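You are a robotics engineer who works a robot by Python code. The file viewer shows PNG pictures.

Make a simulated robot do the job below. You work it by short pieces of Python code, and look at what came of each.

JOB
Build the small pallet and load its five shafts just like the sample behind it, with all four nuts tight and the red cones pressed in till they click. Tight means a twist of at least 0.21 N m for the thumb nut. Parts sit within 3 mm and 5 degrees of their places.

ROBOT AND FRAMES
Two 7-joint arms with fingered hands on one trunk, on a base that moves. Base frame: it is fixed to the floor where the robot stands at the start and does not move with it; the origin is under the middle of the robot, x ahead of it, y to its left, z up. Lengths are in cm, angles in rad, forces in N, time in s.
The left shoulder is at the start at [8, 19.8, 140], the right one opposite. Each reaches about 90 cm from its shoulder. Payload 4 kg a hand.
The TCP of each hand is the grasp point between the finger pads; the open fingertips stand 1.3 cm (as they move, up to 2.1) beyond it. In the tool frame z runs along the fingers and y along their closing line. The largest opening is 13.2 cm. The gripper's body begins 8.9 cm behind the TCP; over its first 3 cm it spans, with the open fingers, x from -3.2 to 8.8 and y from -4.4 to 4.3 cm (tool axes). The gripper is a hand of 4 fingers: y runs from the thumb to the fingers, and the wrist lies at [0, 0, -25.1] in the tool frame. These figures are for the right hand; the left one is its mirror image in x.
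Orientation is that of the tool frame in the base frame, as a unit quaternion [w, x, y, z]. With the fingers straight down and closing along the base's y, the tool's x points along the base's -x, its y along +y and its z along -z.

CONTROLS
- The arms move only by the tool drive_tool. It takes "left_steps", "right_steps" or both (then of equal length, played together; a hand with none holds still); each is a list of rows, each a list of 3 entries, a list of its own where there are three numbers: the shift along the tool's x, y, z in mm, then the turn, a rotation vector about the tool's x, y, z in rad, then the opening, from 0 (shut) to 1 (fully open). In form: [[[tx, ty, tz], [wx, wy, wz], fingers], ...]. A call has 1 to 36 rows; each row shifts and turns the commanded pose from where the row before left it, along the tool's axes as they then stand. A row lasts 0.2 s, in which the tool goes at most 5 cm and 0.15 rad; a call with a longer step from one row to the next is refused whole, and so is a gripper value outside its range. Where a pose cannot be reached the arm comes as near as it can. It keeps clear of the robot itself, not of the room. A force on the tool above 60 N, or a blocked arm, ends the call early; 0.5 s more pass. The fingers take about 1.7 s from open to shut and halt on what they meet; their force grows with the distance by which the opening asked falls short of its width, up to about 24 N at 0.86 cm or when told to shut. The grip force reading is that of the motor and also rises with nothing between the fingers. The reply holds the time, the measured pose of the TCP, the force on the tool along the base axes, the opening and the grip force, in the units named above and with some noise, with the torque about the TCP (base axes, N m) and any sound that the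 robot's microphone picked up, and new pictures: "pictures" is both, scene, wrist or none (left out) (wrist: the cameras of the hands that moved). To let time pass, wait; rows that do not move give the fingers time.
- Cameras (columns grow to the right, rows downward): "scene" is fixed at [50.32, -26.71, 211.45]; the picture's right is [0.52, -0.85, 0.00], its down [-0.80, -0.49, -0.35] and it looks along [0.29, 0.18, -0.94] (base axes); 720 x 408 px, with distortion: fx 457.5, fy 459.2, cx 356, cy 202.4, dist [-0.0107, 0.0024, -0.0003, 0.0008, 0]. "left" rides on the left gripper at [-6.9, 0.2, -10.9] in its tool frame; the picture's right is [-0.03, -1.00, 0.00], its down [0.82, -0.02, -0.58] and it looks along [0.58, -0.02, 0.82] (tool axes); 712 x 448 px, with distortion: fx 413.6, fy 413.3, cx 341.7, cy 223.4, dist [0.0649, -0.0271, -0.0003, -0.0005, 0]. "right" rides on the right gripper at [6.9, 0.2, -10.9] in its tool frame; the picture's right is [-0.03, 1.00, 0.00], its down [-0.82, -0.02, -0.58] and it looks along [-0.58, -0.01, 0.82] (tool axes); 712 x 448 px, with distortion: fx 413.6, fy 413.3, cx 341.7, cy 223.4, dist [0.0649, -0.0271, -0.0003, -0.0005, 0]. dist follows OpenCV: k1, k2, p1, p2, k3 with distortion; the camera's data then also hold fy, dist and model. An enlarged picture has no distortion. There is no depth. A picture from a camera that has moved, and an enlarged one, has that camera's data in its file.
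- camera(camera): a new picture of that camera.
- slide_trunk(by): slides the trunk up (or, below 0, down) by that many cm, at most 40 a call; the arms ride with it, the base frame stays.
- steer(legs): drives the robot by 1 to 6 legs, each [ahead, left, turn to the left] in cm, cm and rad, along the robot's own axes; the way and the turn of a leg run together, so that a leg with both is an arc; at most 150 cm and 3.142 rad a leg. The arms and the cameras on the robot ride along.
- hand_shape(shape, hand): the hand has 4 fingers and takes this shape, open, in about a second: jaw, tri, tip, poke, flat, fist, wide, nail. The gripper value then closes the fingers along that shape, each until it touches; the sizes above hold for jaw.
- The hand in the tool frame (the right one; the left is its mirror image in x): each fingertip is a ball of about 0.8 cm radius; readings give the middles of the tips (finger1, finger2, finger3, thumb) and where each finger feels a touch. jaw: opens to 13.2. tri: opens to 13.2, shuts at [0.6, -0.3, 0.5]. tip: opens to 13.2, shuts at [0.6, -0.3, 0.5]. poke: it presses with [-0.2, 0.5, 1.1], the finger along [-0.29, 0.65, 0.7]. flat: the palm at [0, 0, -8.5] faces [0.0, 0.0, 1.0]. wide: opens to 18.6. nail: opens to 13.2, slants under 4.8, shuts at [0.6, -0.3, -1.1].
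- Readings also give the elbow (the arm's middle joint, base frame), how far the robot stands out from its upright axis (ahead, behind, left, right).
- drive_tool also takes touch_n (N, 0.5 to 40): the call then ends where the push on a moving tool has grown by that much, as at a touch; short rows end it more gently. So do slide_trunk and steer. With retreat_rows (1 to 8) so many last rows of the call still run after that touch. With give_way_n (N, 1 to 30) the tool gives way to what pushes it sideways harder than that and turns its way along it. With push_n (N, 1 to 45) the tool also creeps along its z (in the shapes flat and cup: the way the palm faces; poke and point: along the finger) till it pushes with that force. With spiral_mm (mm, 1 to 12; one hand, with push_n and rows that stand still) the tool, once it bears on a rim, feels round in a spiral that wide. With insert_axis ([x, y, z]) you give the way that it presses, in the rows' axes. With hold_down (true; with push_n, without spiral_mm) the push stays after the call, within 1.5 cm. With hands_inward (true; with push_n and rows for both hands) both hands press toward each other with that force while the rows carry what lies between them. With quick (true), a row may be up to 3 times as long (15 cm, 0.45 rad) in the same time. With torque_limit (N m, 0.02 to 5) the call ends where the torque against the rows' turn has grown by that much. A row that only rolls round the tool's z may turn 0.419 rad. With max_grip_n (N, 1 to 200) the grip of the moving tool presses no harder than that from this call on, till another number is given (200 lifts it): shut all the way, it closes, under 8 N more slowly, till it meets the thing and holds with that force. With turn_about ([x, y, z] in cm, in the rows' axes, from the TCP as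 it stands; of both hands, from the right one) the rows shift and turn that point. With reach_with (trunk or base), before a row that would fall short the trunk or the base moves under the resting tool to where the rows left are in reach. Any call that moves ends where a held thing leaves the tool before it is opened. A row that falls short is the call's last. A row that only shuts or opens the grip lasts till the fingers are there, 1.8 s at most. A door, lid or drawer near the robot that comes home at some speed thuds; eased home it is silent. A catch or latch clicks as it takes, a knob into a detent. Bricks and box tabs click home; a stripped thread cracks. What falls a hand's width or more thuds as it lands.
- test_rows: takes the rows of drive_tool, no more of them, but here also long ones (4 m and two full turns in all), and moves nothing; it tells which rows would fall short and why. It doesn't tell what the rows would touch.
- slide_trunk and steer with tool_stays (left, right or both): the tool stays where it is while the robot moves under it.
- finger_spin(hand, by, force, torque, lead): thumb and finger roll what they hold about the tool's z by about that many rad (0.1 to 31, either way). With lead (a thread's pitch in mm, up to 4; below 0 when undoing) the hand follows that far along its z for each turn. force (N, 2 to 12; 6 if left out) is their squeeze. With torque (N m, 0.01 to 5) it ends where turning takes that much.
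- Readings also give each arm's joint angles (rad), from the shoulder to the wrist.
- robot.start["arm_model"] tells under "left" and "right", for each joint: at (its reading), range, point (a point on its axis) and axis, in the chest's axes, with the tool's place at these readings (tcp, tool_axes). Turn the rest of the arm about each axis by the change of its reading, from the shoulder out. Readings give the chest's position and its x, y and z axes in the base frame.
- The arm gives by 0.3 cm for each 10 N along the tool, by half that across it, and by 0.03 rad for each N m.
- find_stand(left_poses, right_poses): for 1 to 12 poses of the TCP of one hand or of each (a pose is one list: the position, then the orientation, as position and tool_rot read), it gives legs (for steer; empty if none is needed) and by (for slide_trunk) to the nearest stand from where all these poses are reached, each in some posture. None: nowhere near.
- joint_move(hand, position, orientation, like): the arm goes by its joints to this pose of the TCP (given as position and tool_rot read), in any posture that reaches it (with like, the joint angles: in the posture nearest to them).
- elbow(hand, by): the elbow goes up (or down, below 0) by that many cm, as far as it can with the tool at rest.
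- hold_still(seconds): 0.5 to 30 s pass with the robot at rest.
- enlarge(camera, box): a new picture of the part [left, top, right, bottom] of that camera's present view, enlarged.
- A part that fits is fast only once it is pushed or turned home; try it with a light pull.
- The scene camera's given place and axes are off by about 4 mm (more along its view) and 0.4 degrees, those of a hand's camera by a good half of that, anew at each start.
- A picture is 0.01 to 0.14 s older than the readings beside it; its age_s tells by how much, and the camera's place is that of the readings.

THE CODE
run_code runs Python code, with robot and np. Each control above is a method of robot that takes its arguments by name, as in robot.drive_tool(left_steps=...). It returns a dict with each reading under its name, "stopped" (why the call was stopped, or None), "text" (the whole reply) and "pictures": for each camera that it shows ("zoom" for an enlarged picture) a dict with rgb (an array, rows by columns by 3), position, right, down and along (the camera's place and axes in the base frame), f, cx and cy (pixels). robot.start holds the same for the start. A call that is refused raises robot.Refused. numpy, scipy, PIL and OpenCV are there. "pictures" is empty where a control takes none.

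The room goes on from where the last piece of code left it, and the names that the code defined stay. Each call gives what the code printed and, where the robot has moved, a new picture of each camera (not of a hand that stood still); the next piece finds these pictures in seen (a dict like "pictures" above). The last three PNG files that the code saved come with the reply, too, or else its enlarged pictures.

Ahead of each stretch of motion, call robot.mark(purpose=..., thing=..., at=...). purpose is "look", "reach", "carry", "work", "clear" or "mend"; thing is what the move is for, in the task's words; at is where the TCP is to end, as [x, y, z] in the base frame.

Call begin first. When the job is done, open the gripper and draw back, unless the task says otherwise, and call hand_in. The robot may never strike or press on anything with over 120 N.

Request:
begin()

```text
The code runs in /workdir/runs/start0.
clock: 0.0
left_position: [36.27, 13.91, 98.55]
left_tool_rot: [0.0, 0.0, 1.0, 0.0]
left_ft_force: [1.0, -0.1, 0.1]
left_torque: [-0.03, 0.01, 0.01]
left_finger_gap: 13.16
left_grip_force: 0.1
left_shape: jaw
left_fingertips: [[-1.84, 7.4, 0.5], [1.8, 7.33, 0.54], [1.83, -7.4, 0.52], [-1.77, -7.4, 0.49]]
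left_joint angles: [-0.204, -0.789, 1.29, 1.475, 2.079, 2.599, -2.429]
left_elbow: [7.09, 19.85, 114.96]
right_position: [41.62, -19.39, 105.32]
right_tool_rot: [-0.001, -0.001, 1.0, 0.0]
right_ft_force: [-0.1, 0.0, -0.5]
right_torque: [-0.02, 0.01, 0.02]
right_finger_gap: 13.17
right_grip_force: 0.0
right_shape: jaw
right_fingertips: [[1.78, 7.42, 0.53], [-1.8, 7.43, 0.53], [-1.8, -7.36, 0.51], [1.82, -7.44, 0.52]]
right_joint angles: [-0.009, -0.681, 1.581, 1.159, 1.847, 2.861, 0.284]
right_elbow: [12.79, -19.79, 119.34]
trunk travel left (down, up): [-81.0, 3.0]
robot x, y, heading: [-0.02, -0.12, 0.001]
stands out: [47.1, 27.5, 28.5, 27.8]
chest position: [0.11, -0.07, 139.99]
chest axes: [[1.0, 0.0, -0.0011], [0.0, 1.0, 0.0001], [0.0011, -0.0001, 1.0]]
at 0 s; pictures: scene, right, left
```

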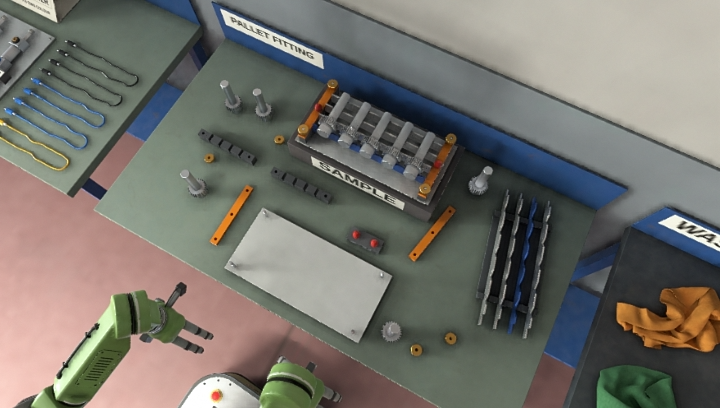

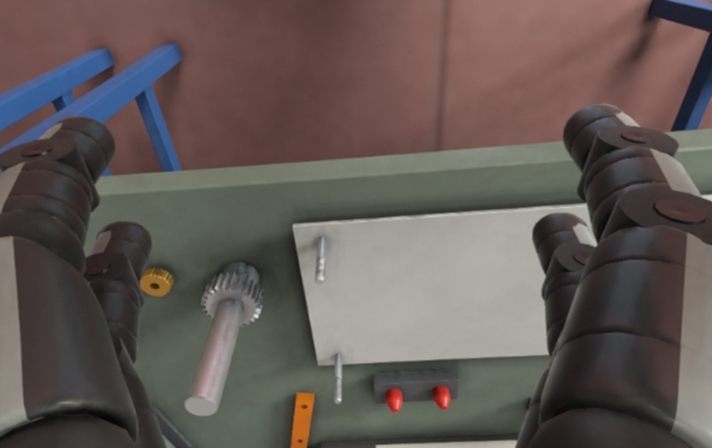

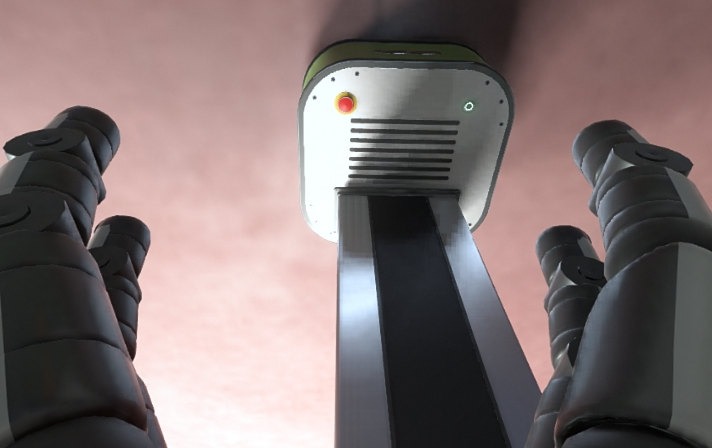

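```python
import numpy as np, cv2
from PIL import Image
print(robot.start.keys())
print(robot.start['arm_model'])
for k,v in robot.start['pictures'].items():
    print(k,{a:b for a,b in v.items() if a!='rgb'})
def zoom(cam,box,name):
    r=robot.enlarge(camera=cam,box=box)
    p=r['pictures']['zoom']
    Image.fromarray(p['rgb']).save(name)
    print(name,p['rgb'].shape,{a:b for a,b in p.items() if a!='rgb'})
    return p
z1=zoom('scene',[280,60,480,230],'z1.png')
z2=zoom('scene',[160,60,360,260],'z2.png')
z3=zoom('scene',[380,150,580,370],'z3.png')
```

```text
dict_keys(['stopped', 'text', 'clock', 'left_position', 'left_tool_rot', 'left_ft_force', 'left_torque', 'left_finger_gap', 'left_grip_force', 'left_shape', 'left_fingertips', 'left_joint angles', 'left_elbow', 'right_position', 'right_tool_rot', 'right_ft_force', 'right_torque', 'right_finger_gap', 'right_grip_force', 'right_shape', 'right_fingertips', 'right_joint angles', 'right_elbow', 'trunk travel left (down, up)', 'robot x, y, heading', 'stands out', 'chest position', 'chest axes', 'pictures', 'arm_model'])
{'left': {'at': [-0.20438, -0.78941, 1.28962, 1.47463, 2.07869, 2.59949, -2.4295], 'range': [[-1.8675, 1.8675], [-1.15192, 2.16421], [-0.45379, 1.65806], [0.03491, 2.56563], [-2.86234, 2.86234], [-2.86234, 2.86234], [-3.00197, 3.00197]], 'point': [[7.83, 19.76, 10.03], [7.84, 19.76, 0.02], [-3.82, 22.18, -11.82], [7.18, 19.9, -24.82], [17.36, 17.79, -24.28], [36.03, 13.92, -16.1], [36.04, 13.92, -23.1]], 'axis': [[-0.0011, 0.0001, 1.0], [-0.203, -0.9792, -0.0002], [-0.203, -0.9792, -0.0002], [-0.203, -0.9792, -0.0002], [-0.8999, 0.1866, -0.3941], [-0.6566, 0.5661, 0.4983], [-0.002, 0.0009, 1.0]], 'slides': [False, False, False, False, False, False, False], 'tcp': [36.08, 13.9, -41.24], 'tool_axes': [[-1.0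, -0.0003, -0.002], [-0.0003, 1.0, -0.0009], [0.002, -0.0009, -1.0]]}, 'right': {'at': [-0.00785, -0.68103, 1.58162, 1.15942, 1.84691, 2.86007, 0.28397], 'range': [[-1.8675, 1.8675], [-1.15192, 2.16421], [-0.45379, 1.65806], [0.03491, 2.56563], [-2.86234, 2.86234], [-2.86234, 2.86234], [-3.00197, 3.00197]], 'point': [[7.83, -19.74, 10.03], [7.84, -19.74, 0.02], [-2.71, -19.83, -13.04], [12.7, -19.71, -20.63], [23.01, -19.62, -19.2], [41.31, -19.48, -9.43], [41.31, -19.48, -16.43]], 'axis': [[0.0011, -0.0001, -1.0], [0.0079, -1.0, 0.0001], [0.0079, -1.0, 0.0001], [0.0079, -1.0, 0.0001], [0.8821, 0.007, 0.4711], [0.8318, 0.2426, -0.4993], [0.0011, -0.0001, -1.0]], 'slides': [False, False, False, False, False, False, False], 'tcp': [41.33, -19.48, -34.56], 'tool_axes': [[-1.0, 0.0, -0.0011], [0.0, 1.0, -0.0001], [0.0011, -0.0001, -1.0]]}}
scene {'position': array([ 50.32, -26.71, 211.45]), 'right': array([ 0.5216, -0.8532,  0.    ]), 'down': array([-0.8005, -0.4895, -0.3457]), 'along': array([ 0.295 ,  0.1804, -0.9383]), 'f': 457.5, 'cx': 356.0, 'cy': 202.4, 'fy': 459.2, 'dist': array([-0.0107,  0.0024, -0.0003,  0.0008,  0.    ]), 'model': 'radial', 'age_s': 0.064}
right {'position': array([ 34.8 , -19.16, 116.29]), 'right': array([ 0.0252,  0.9997, -0.0012]), 'down': array([ 0.8165, -0.02  ,  0.5771]), 'along': array([ 0.5769, -0.0155, -0.8167]), 'f': 413.6, 'cx': 341.7, 'cy': 223.4, 'fy': 413.3, 'dist': array([ 0.0649, -0.0271, -0.0003, -0.0005,  0.    ]), 'model': 'radial', 'age_s': 0.019}
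left {'position': array([ 43.21,  14.02, 109.51]), 'right': array([ 0.0259, -0.9997, -0.0011]), 'down': array([-0.8156, -0.0218,  0.5782]), 'along': array([-0.578 , -0.014 , -0.8159]), 'f': 413.6, 'cx': 341.7, 'cy': 223.4, 'fy': 413.3, 'dist': array([ 0.0649, -0.0271, -0.0003, -0.0005,  0.    ]), 'model': 'radial', 'age_s': 0.027}
z1.png (411, 720, 3) {'position': array([ 50.32, -26.71, 211.45]), 'right': array([ 0.5216, -0.8532,  0.    ]), 'down': array([-0.8005, -0.4895, -0.3457]), 'along': array([ 0.295 ,  0.1804, -0.9383]), 'f': 1110.4, 'cx': 301.8, 'cy': 344.6, 'age_s': 0.064}
z2.png (411, 720, 3) {'position': array([ 50.32, -26.71, 211.45]), 'right': array([ 0.5216, -0.8532,  0.    ]), 'down': array([-0.8005, -0.4895, -0.3457]), 'along': array([ 0.295 ,  0.1804, -0.9383]), 'f': 941.6, 'cx': 558.3, 'cy': 292.9, 'age_s': 0.064}
z3.png (411, 720, 3) {'position': array([ 50.32, -26.71, 211.45]), 'right': array([ 0.5216, -0.8532,  0.    ]), 'down': array([-0.8005, -0.4895, -0.3457]), 'along': array([ 0.295 ,  0.1804, -0.9383]), 'f': 856.2, 'cx': 127.3, 'cy': 97.8, 'age_s': 0.064}
at 0 s; pictures: z1.png, z2.png, z3.png
```

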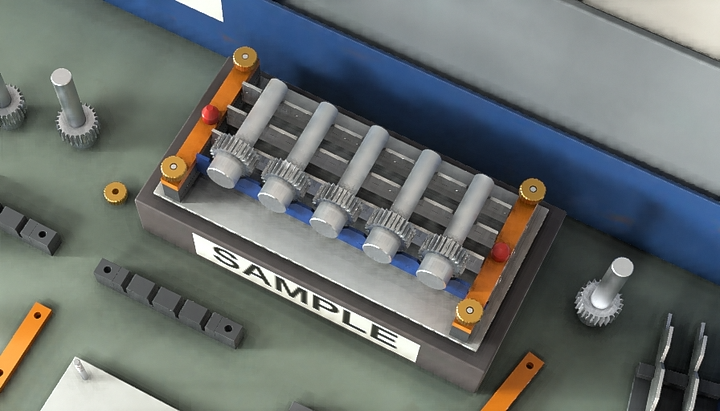

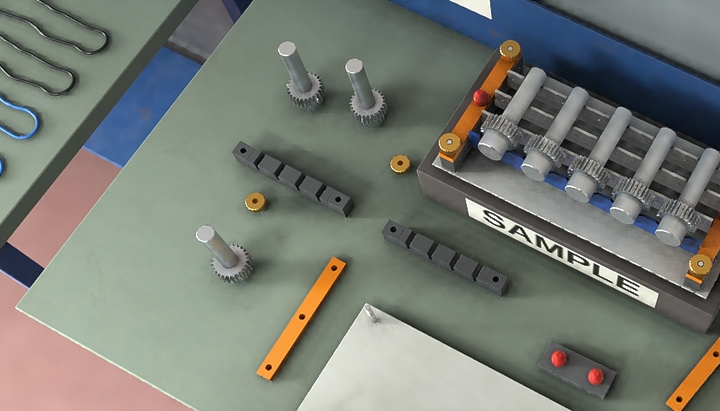

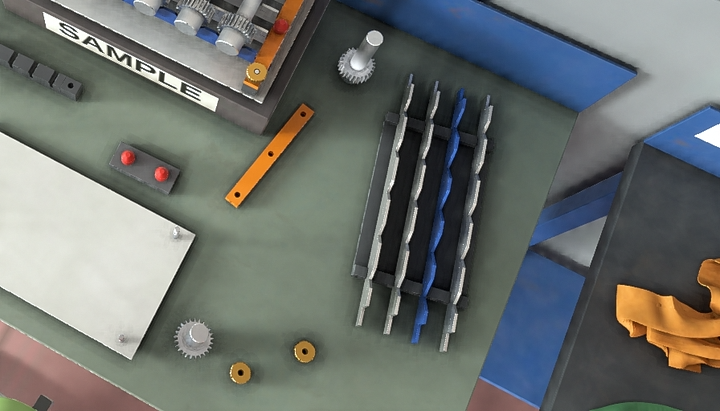

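```python
z4=zoom('scene',[285,72,405,140],'z1.png')
z5=zoom('scene',[285,110,405,178],'z2.png')
z6=zoom('scene',[365,120,485,210],'z3.png')
```

```text
z1.png (411, 720, 3) {'position': array([ 50.32, -26.71, 211.45]), 'right': array([ 0.5216, -0.8532,  0.    ]), 'down': array([-0.8005, -0.4895, -0.3457]), 'along': array([ 0.295 ,  0.1804, -0.9383]), 'f': 2742.8, 'cx': 426.1, 'cy': 781.7, 'age_s': 0.064}
z2.png (411, 720, 3) {'position': array([ 50.32, -26.71, 211.45]), 'right': array([ 0.5216, -0.8532,  0.    ]), 'down': array([-0.8005, -0.4895, -0.3457]), 'along': array([ 0.295 ,  0.1804, -0.9383]), 'f': 2742.8, 'cx': 426.1, 'cy': 554.5, 'age_s': 0.064}
z3.png (411, 720, 3) {'position': array([ 50.32, -26.71, 211.45]), 'right': array([ 0.5216, -0.8532,  0.    ]), 'down': array([-0.8005, -0.4895, -0.3457]), 'along': array([ 0.295 ,  0.1804, -0.9383]), 'f': 2099.8, 'cx': 43.1, 'cy': 376.7, 'age_s': 0.064}
at 0 s; pictures: z1.png, z2.png, z3.png
```

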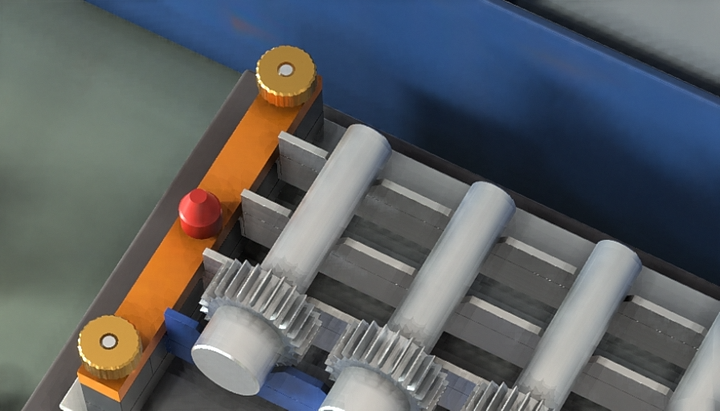

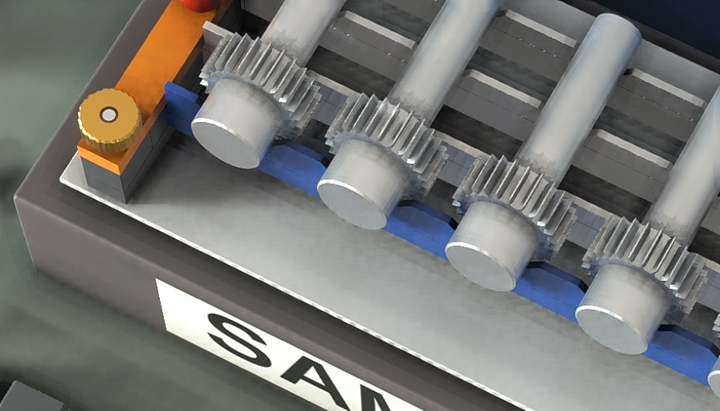

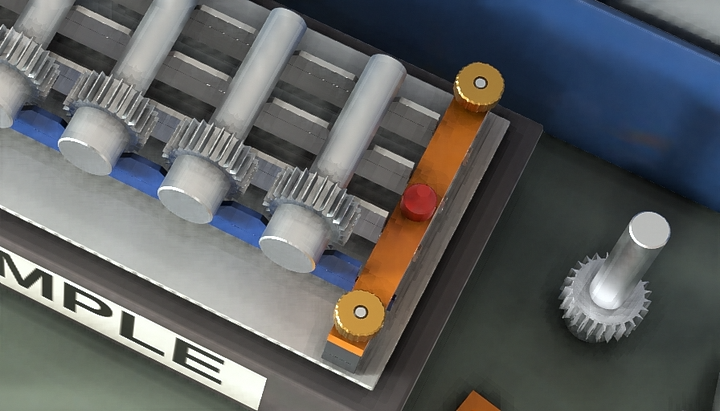

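```python
z7=zoom('scene',[465,180,585,260],'z1.png')
z8=zoom('scene',[450,260,570,345],'z2.png')
z9=zoom('scene',[240,150,360,218],'z3.png')
```

```text
z1.png (411, 720, 3) {'position': array([ 50.32, -26.71, 211.45]), 'right': array([ 0.5216, -0.8532,  0.    ]), 'down': array([-0.8005, -0.4895, -0.3457]), 'along': array([ 0.295 ,  0.1804, -0.9383]), 'f': 2356.6, 'cx': -511.6, 'cy': 114.9, 'age_s': 0.064}
z2.png (411, 720, 3) {'position': array([ 50.32, -26.71, 211.45]), 'right': array([ 0.5216, -0.8532,  0.    ]), 'down': array([-0.8005, -0.4895, -0.3457]), 'along': array([ 0.295 ,  0.1804, -0.9383]), 'f': 2211.1, 'cx': -385.4, 'cy': -277.4, 'age_s': 0.064}
z3.png (411, 720, 3) {'position': array([ 50.32, -26.71, 211.45]), 'right': array([ 0.5216, -0.8532,  0.    ]), 'down': array([-0.8005, -0.4895, -0.3457]), 'along': array([ 0.295 ,  0.1804, -0.9383]), 'f': 2740.9, 'cx': 695.8, 'cy': 315.5, 'age_s': 0.064}
at 0 s; pictures: z1.png, z2.png, z3.png
```

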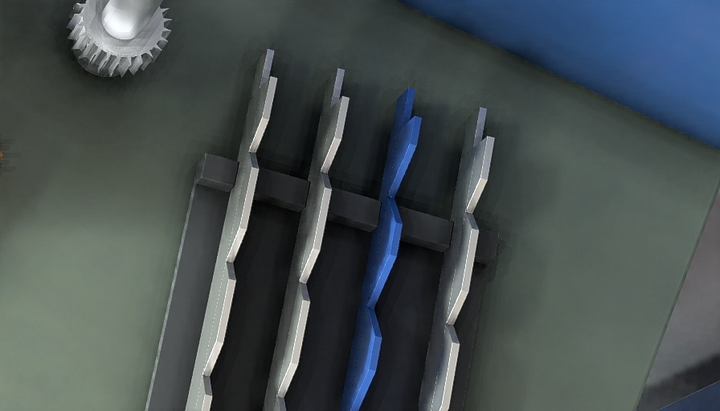

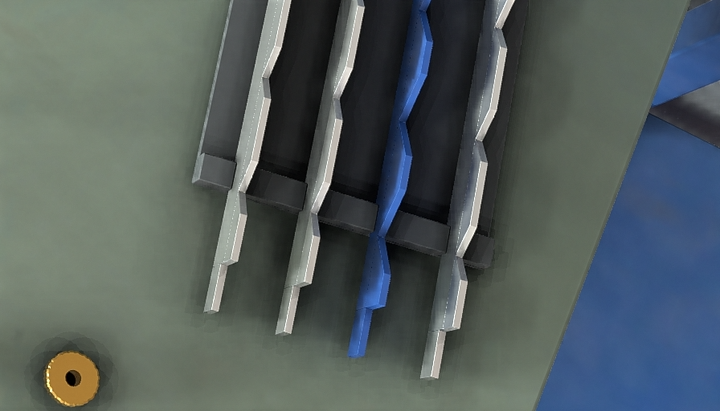

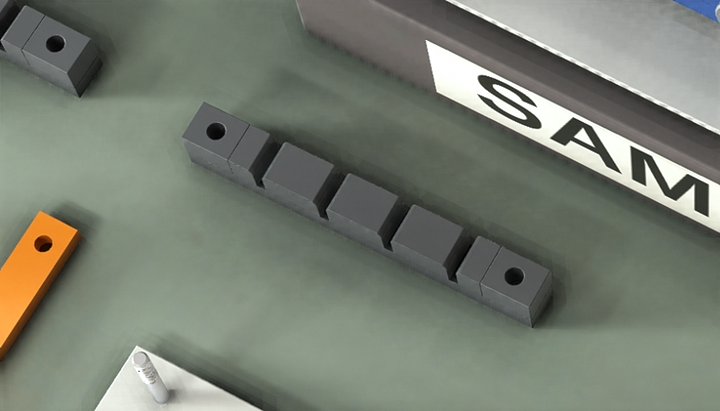

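```python
z10=zoom('scene',[335,215,455,283],'z1.png')
z11=zoom('right',[270,200,500,448],'z2.png')
z12=zoom('right',[120,230,350,430],'z3.png')
```

```text
z1.png (411, 720, 3) {'position': array([ 50.32, -26.71, 211.45]), 'right': array([ 0.5216, -0.8532,  0.    ]), 'down': array([-0.8005, -0.4895, -0.3457]), 'along': array([ 0.295 ,  0.1804, -0.9383]), 'f': 2744.7, 'cx': 126.0, 'cy': -73.1, 'age_s': 0.064}
z2.png (449, 712, 3) {'position': array([ 34.8 , -19.16, 116.29]), 'right': array([ 0.0252,  0.9997, -0.0012]), 'down': array([ 0.8165, -0.02  ,  0.5771]), 'along': array([ 0.5769, -0.0155, -0.8167]), 'f': 759.5, 'cx': 277.4, 'cy': 42.8, 'age_s': 0.019}
z3.png (449, 712, 3) {'position': array([ 34.8 , -19.16, 116.29]), 'right': array([ 0.0252,  0.9997, -0.0012]), 'down': array([ 0.8165, -0.02  ,  0.5771]), 'along': array([ 0.5769, -0.0155, -0.8167]), 'f': 940.9, 'cx': 594.5, 'cy': -15.0, 'age_s': 0.019}
at 0 s; pictures: z1.png, z2.png, z3.png
```

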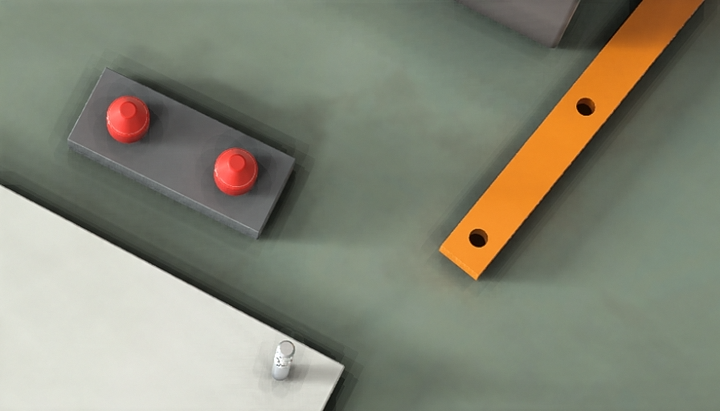

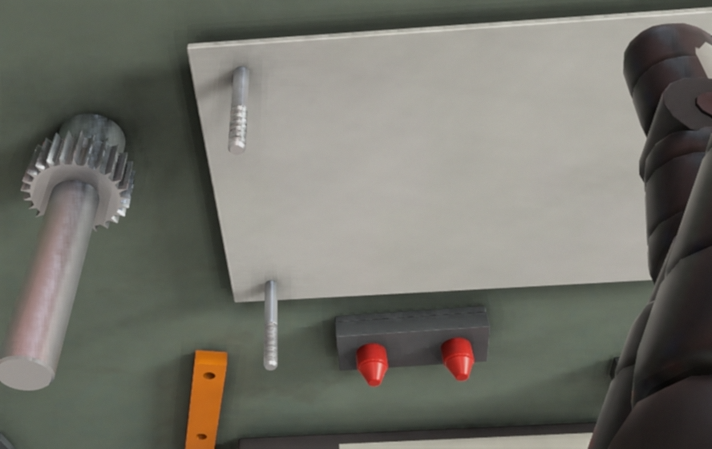

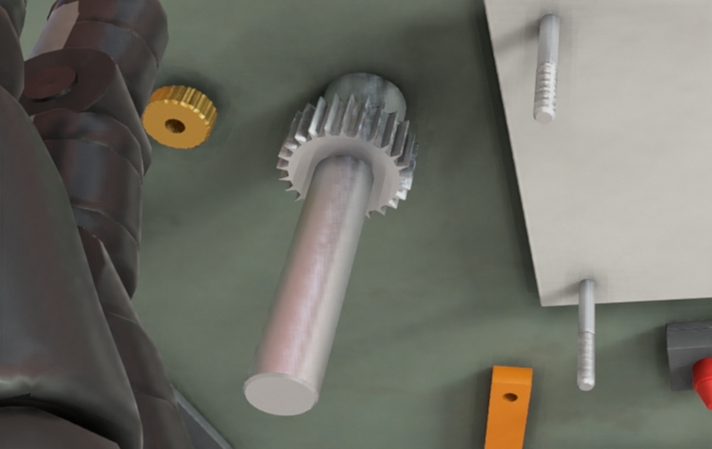

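```python
import pickle, os
from scipy.spatial.transform import Rotation as Rot
from scipy.optimize import least_squares
from PIL import ImageDraw
def Kd(p):
    f=p['f']; fy=p.get('fy',f)
    K=np.array([[f,0,p['cx']],[0,fy,p['cy']],[0,0,1.]])
    d=np.array(p.get('dist',np.zeros(5)),float)
    return K,d
def Rc(p):
    R=np.array([p['right'],p['down'],p['along']],float)
    U,S,Vt=np.linalg.svd(R); return U@Vt
def ray(p,u,v):
    K,d=Kd(p)
    xy=cv2.undistortPoints(np.array([[[u,v]]],float),K,d)[0,0]
    r=Rc(p).T@np.array([xy[0],xy[1],1.]); return np.array(p['position'],float),r/np.linalg.norm(r)
def atz(p,u,v,z):
    o,r=ray(p,u,v); return o+r*(z-o[2])/r[2]
def proj(p,P):
    P=np.atleast_2d(np.array(P,float)); K,d=Kd(p)
    Q=(P-p['position'])@Rc(p).T
    x=Q[:,0]/Q[:,2]; y=Q[:,1]/Q[:,2]; r2=x*x+y*y
    s=1+d[0]*r2+d[1]*r2*r2+d[4]*r2**3
    xd=x*s+2*d[2]*x*y+d[3]*(r2+2*x*x); yd=y*s+d[2]*(r2+2*y*y)+2*d[3]*x*y
    return np.stack([K[0,0]*xd+K[0,2],K[1,1]*yd+K[1,2]],1)
def tri(*obs):
    A=np.zeros((3,3));b=np.zeros(3);rs=[]
    for p,u,v in obs:
        o,r=ray(p,u,v); M=np.eye(3)-np.outer(r,r); A+=M;b+=M@o; rs.append((o,M))
    X=np.linalg.solve(A,b)
    return X,[round(float(np.linalg.norm(M@(X-o))),3) for o,M in rs]
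def Z(cam,box):
    return robot.enlarge(camera=cam,box=[int(b) for b in box])['pictures']['zoom']
def mosaic(cam,box,tw=120,th=68,F=None):
    tiles=[]
    xs=list(range(box[0],box[2]-tw+1,tw-8))+[box[2]-tw]
    ys=list(range(box[1],box[3]-th+1,th-6))+[box[3]-th]
    for y in sorted(set(ys)):
        for x in sorted(set(xs)):
            tiles.append(Z(cam,[x,y,x+tw,y+th]))
    F=F or tiles[0]['f']
    lo=np.min([[-t['cx']/t['f'],-t['cy']/t['f']] for t in tiles],0)
    hi=np.max([[(t['rgb'].shape[1]-t['cx'])/t['f'],(t['rgb'].shape[0]-t['cy'])/t['f']] for t in tiles],0)
    W,H=((hi-lo)*F).astype(int); cx,cy=-lo*F
    acc=np.zeros((H,W,3),np.float32); wt=np.zeros((H,W),np.float32)
    for t in tiles:
        s=F/t['f']; M=np.array([[s,0,cx-s*t['cx']],[0,s,cy-s*t['cy']]])
        h,w=t['rgb'].shape[:2]
        m=np.outer(np.minimum(np.arange(h)+1,np.arange(h)[::-1]+1).clip(0,30),np.minimum(np.arange(w)+1,np.arange(w)[::-1]+1).clip(0,30)).astype(np.float32)
        mm=cv2.warpAffine(m,M,(W,H))
        acc+=cv2.warpAffine(t['rgb'].astype(np.float32),M,(W,H),flags=cv2.INTER_CUBIC,borderMode=cv2.BORDER_REPLICATE)*mm[...,None]; wt+=mm
    out={k:tiles[0][k] for k in ('position','right','down','along')}
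    out.update(rgb=(acc/np.maximum(wt,1e-3)[...,None]).clip(0,255).astype(np.uint8),f=F,cx=cx,cy=cy)
    return out
import time
t=time.time()
M0=mosaic('scene',[150,60,580,380],F=2745.)
print(M0['rgb'].shape,time.time()-t)
Image.fromarray(M0['rgb']).save('M0.png')
print(os.getcwd())
```

```text
(1924, 2589, 3) 45.45848369598389
/workdir/runs/start0
at 0 s; pictures: none, as the robot has not moved
```

View /workdir/runs/start0/M0.png

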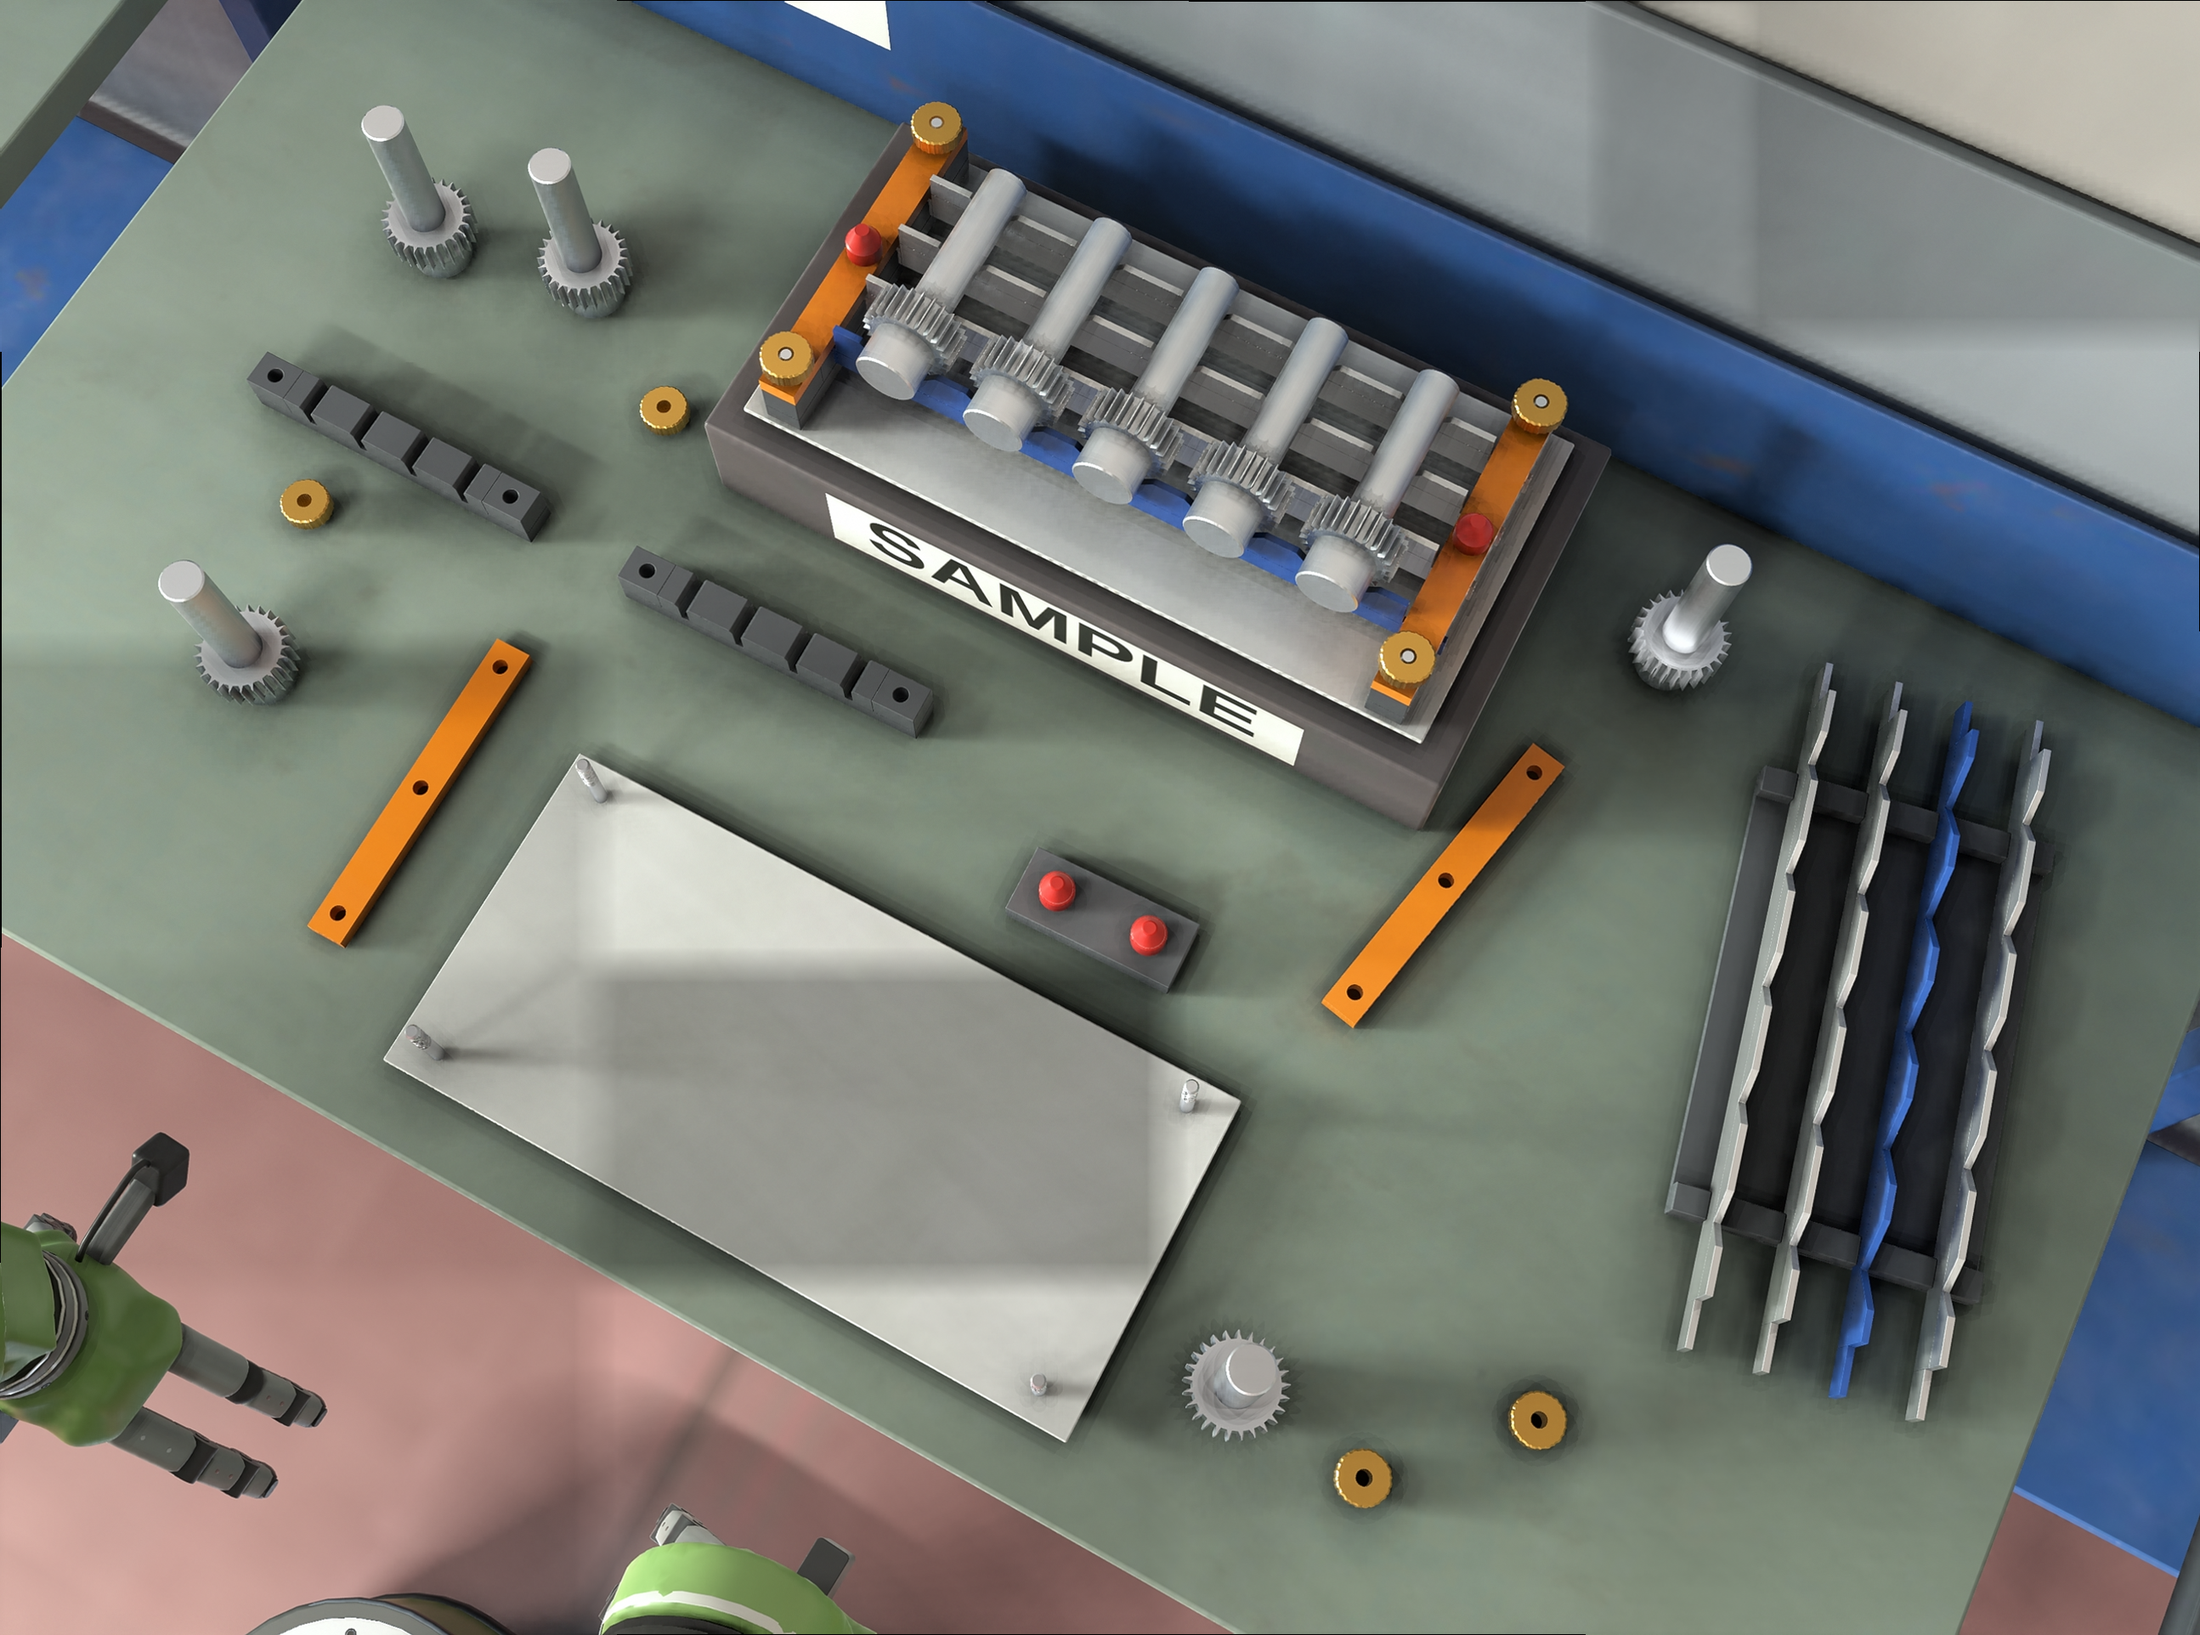

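```python
S=2589/2223
def m0(u,v): return (M0,u*S,v*S)
for nm,a,b in [('plate FR corner',m0(1077,1455),(z11,189,44)),('plate BR corner',m0(1254,1111),(z11,235,301)),
  ('stud FR top',m0(1049,1396),(z11,236,147)),('stud BR top',m0(1203,1098),(z11,271,365)),
  ('cone R top',m0(1161,938),(z11,374,383)),('cone L top',m0(1068,892),(z11,463,377)),
  ('bar hole',m0(1368,1002),(z11,209,376)),('bar hole mid',m0(1461,889),(z11,202,436)),
  ('shaft top',m0(1263,1380),(z12,281,394)),('nut hole',m0(1378,1493),(z12,175,126)),('holder corner',m0(1180,997),(z11,335,332))]:
    X,e=tri(a,b); print(nm,X.round(2),e)
R1=Z('right',[280,210,400,285]);R2=Z('right',[290,335,410,410]);R3=Z('right',[360,355,480,430])
for i,r in enumerate([R1,R2,R3]): Image.fromarray(r['rgb']).save(f'z{i+1}.png')
```

```text
plate FR corner [ 56.6  -23.79  85.53] [0.364, 0.364]
plate BR corner [ 76.68 -22.67  85.88] [0.324, 0.324]
stud FR top [ 58.   -21.29  91.48] [0.324, 0.324]
stud BR top [ 74.72 -20.27  91.59] [0.291, 0.291]
cone R top [ 81.68 -13.79  88.63] [0.283, 0.283]
cone L top [81.32 -8.08 88.5 ] [0.214, 0.214]
bar hole [ 85.08 -24.99  85.97] [0.325, 0.325]
bar hole mid [ 93.41 -26.24  85.89] [0.274, 0.274]
shaft top [ 63.19 -29.74  99.  ] [0.378, 0.378]
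nut hole [ 62.8  -37.65  86.78] [0.336, 0.336]
holder corner [ 80.02 -16.14  85.97] [0.343, 0.343]
at 0 s; pictures: z1.png, z2.png, z3.png
```

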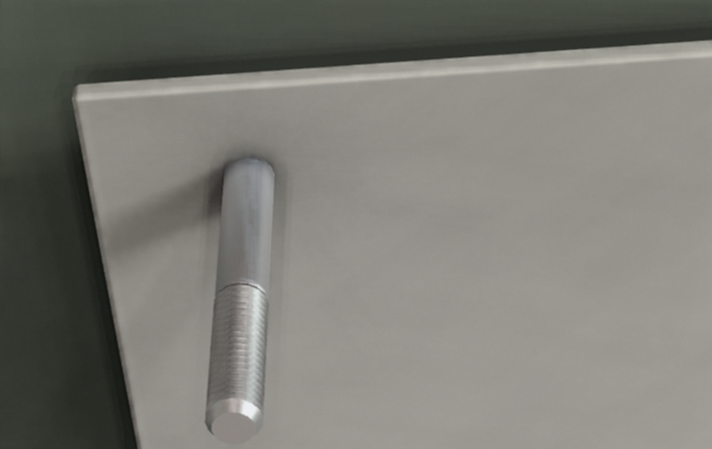

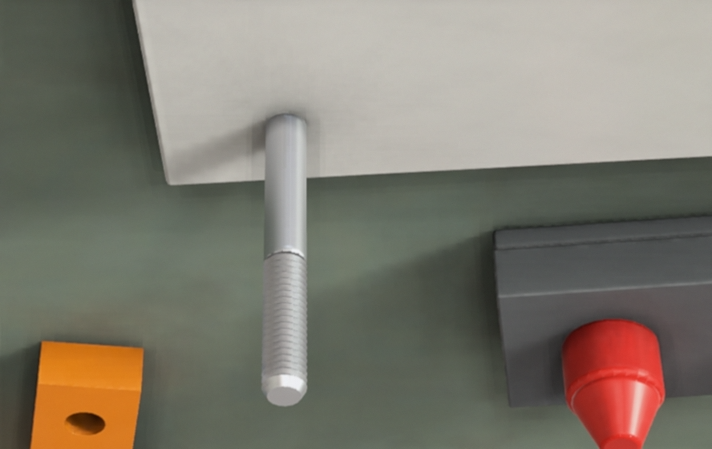

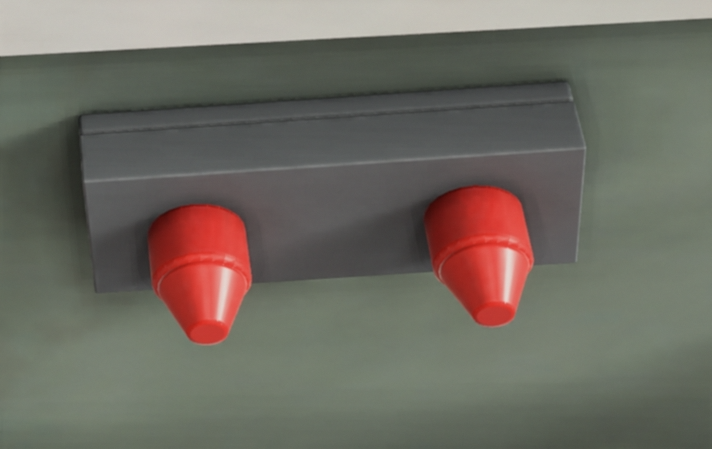

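```python
def ortho(p,z,x0,x1,y0,y1,s=12,grid=5,name=None):
    # picture: up=+x, left=+y
    H=int((x1-x0)*s);W=int((y1-y0)*s)
    X=x1-(np.arange(H))/s; Y=y1-(np.arange(W))/s
    XX,YY=np.meshgrid(X,Y,indexing='ij')
    uv=proj(p,np.stack([XX.ravel(),YY.ravel(),np.full(XX.size,z)],1)).astype(np.float32).reshape(H,W,2)
    im=cv2.remap(p['rgb'],uv[...,0],uv[...,1],cv2.INTER_CUBIC)
    if grid:
        im=im.copy()
        for x in np.arange(np.ceil(x0/grid)*grid,x1,grid):
            r=int(round((x1-x)*s)); im[r:r+1,::4]=(255,255,0); cv2.putText(im,f'{x:g}',(2,r-2),0,0.45,(255,255,0),1)
        for y in np.arange(np.ceil(y0/grid)*grid,y1,grid):
            c=int(round((y1-y)*s)); im[::4,c:c+1]=(255,255,0); cv2.putText(im,f'{y:g}',(c+2,12),0,0.45,(255,255,0),1)
    if name: Image.fromarray(im).save(name)
    return im
_=ortho(M0,85.5,48,125,-72,52,s=14,name='o.png')
```

```text
at 0 s; pictures: o.png
```

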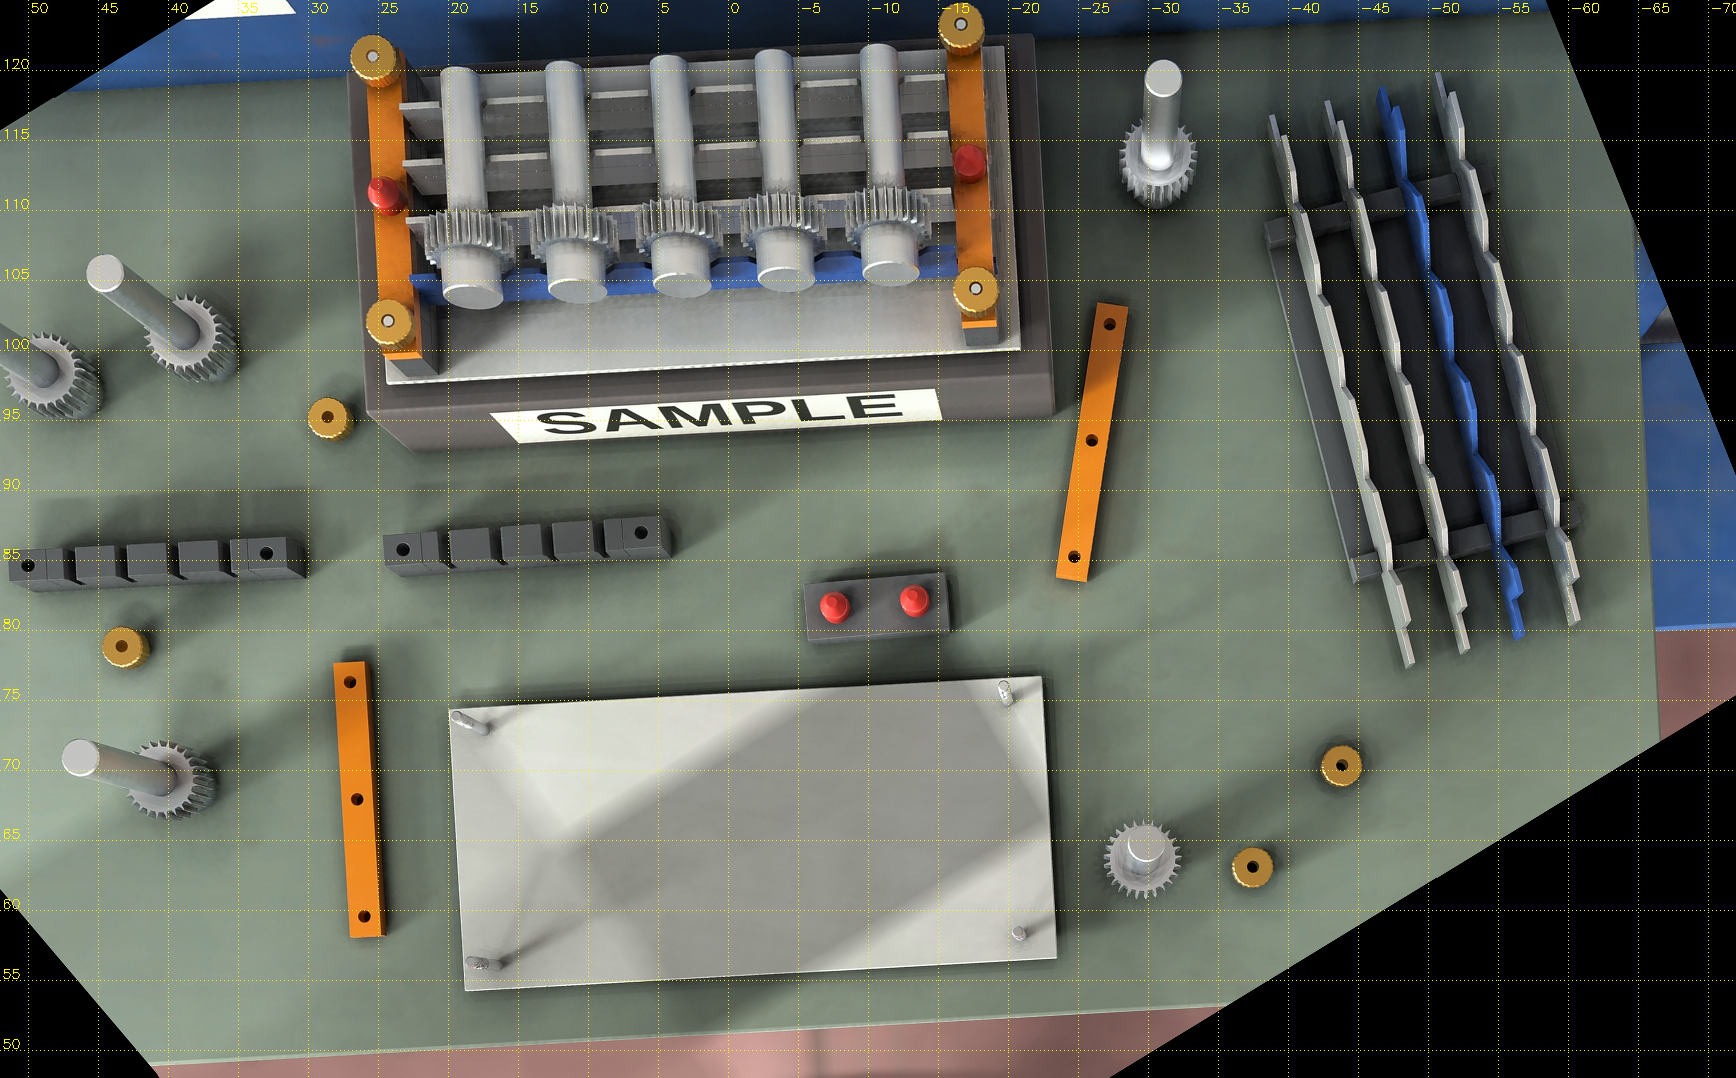

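View /workdir/runs/start0/o.png

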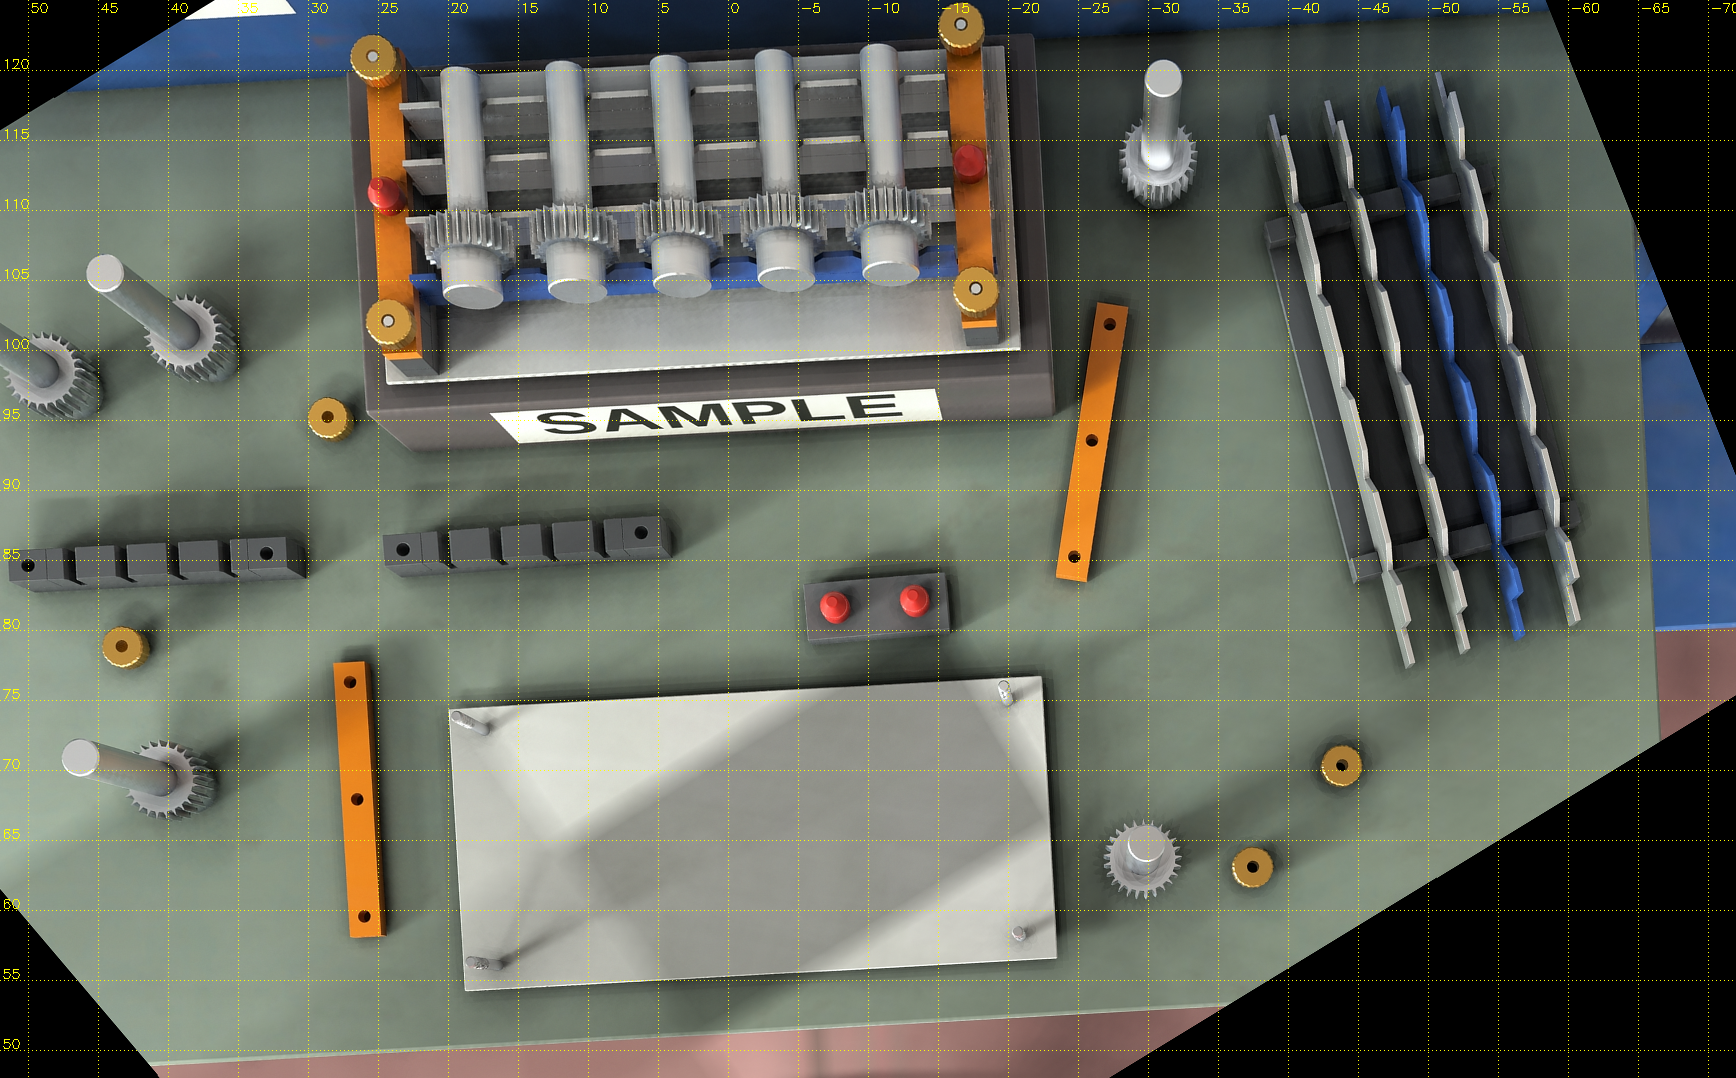

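```python
P0=robot.start['pictures']
L=P0['left']; Sc=P0['scene']
X,e=tri((L,345,103),(Sc,217,395)); print('estop',X,e)
zt=X[2]-3
for nm,uv in [('front',(410,62)),('colfrontL',(338,192)),('colfrontR',(456,195)),('left',(300,130)),('right',(513,110))]:
    print(nm,atz(L,*uv,zt).round(1))
Rr=P0['right']
for nm,uv in [('leg foot',(170,48)),('leg foot2',(103,52)),('leg L',(655,5))]:
    print(nm,atz(Rr,*uv,3).round(1))
q=[0,0,1,0]
for lp,rp in [([[84,40,87,*q],[65,17,87,*q]],[[85,14,87,*q],[66,-20,87,*q]]),(None,[[97,-50,89,*q],[66,-2,89,*q]]),(None,[[111,-30,93,*q]])]:
    kw={}
    if lp: kw['left_poses']=lp
    kw['right_poses']=rp
    try:
        r=robot.find_stand(**kw); print(r['text'])
    except Exception as ex: print(ex)
a=Z('scene',[170,340,370,408]); Image.fromarray(a['rgb']).save('z1.png')
a=Z('scene',[480,180,720,408]); Image.fromarray(a['rgb']).save('z2.png')
a=Z('scene',[0,0,260,240]); Image.fromarray(a['rgb']).save('z3.png')
```

```text
estop [16.53300456 12.52114369 31.51101616] [0.464, 0.464]
front [23.1  0.8 28.5]
colfrontL [-5.4 13.7 28.5]
colfrontR [ -5.5 -13.2  28.5]
left [ 9.2 21.8 28.5]
right [ 14.3 -20.7  28.5]
leg foot [ 59.1 -63.6   3. ]
leg foot2 [ 59.9 -80.7   3. ]
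leg L [53.  54.9  3. ]
legs: [[37.5, 15.0, 0.0]]
by: 0.0
legs: [[45.0, -7.5, 0.0]]
by: -10.0
legs: [[52.5, -7.5, 0.0]]
by: -10.0
at 0 s; pictures: scene, z1.png, z2.png, z3.png
```

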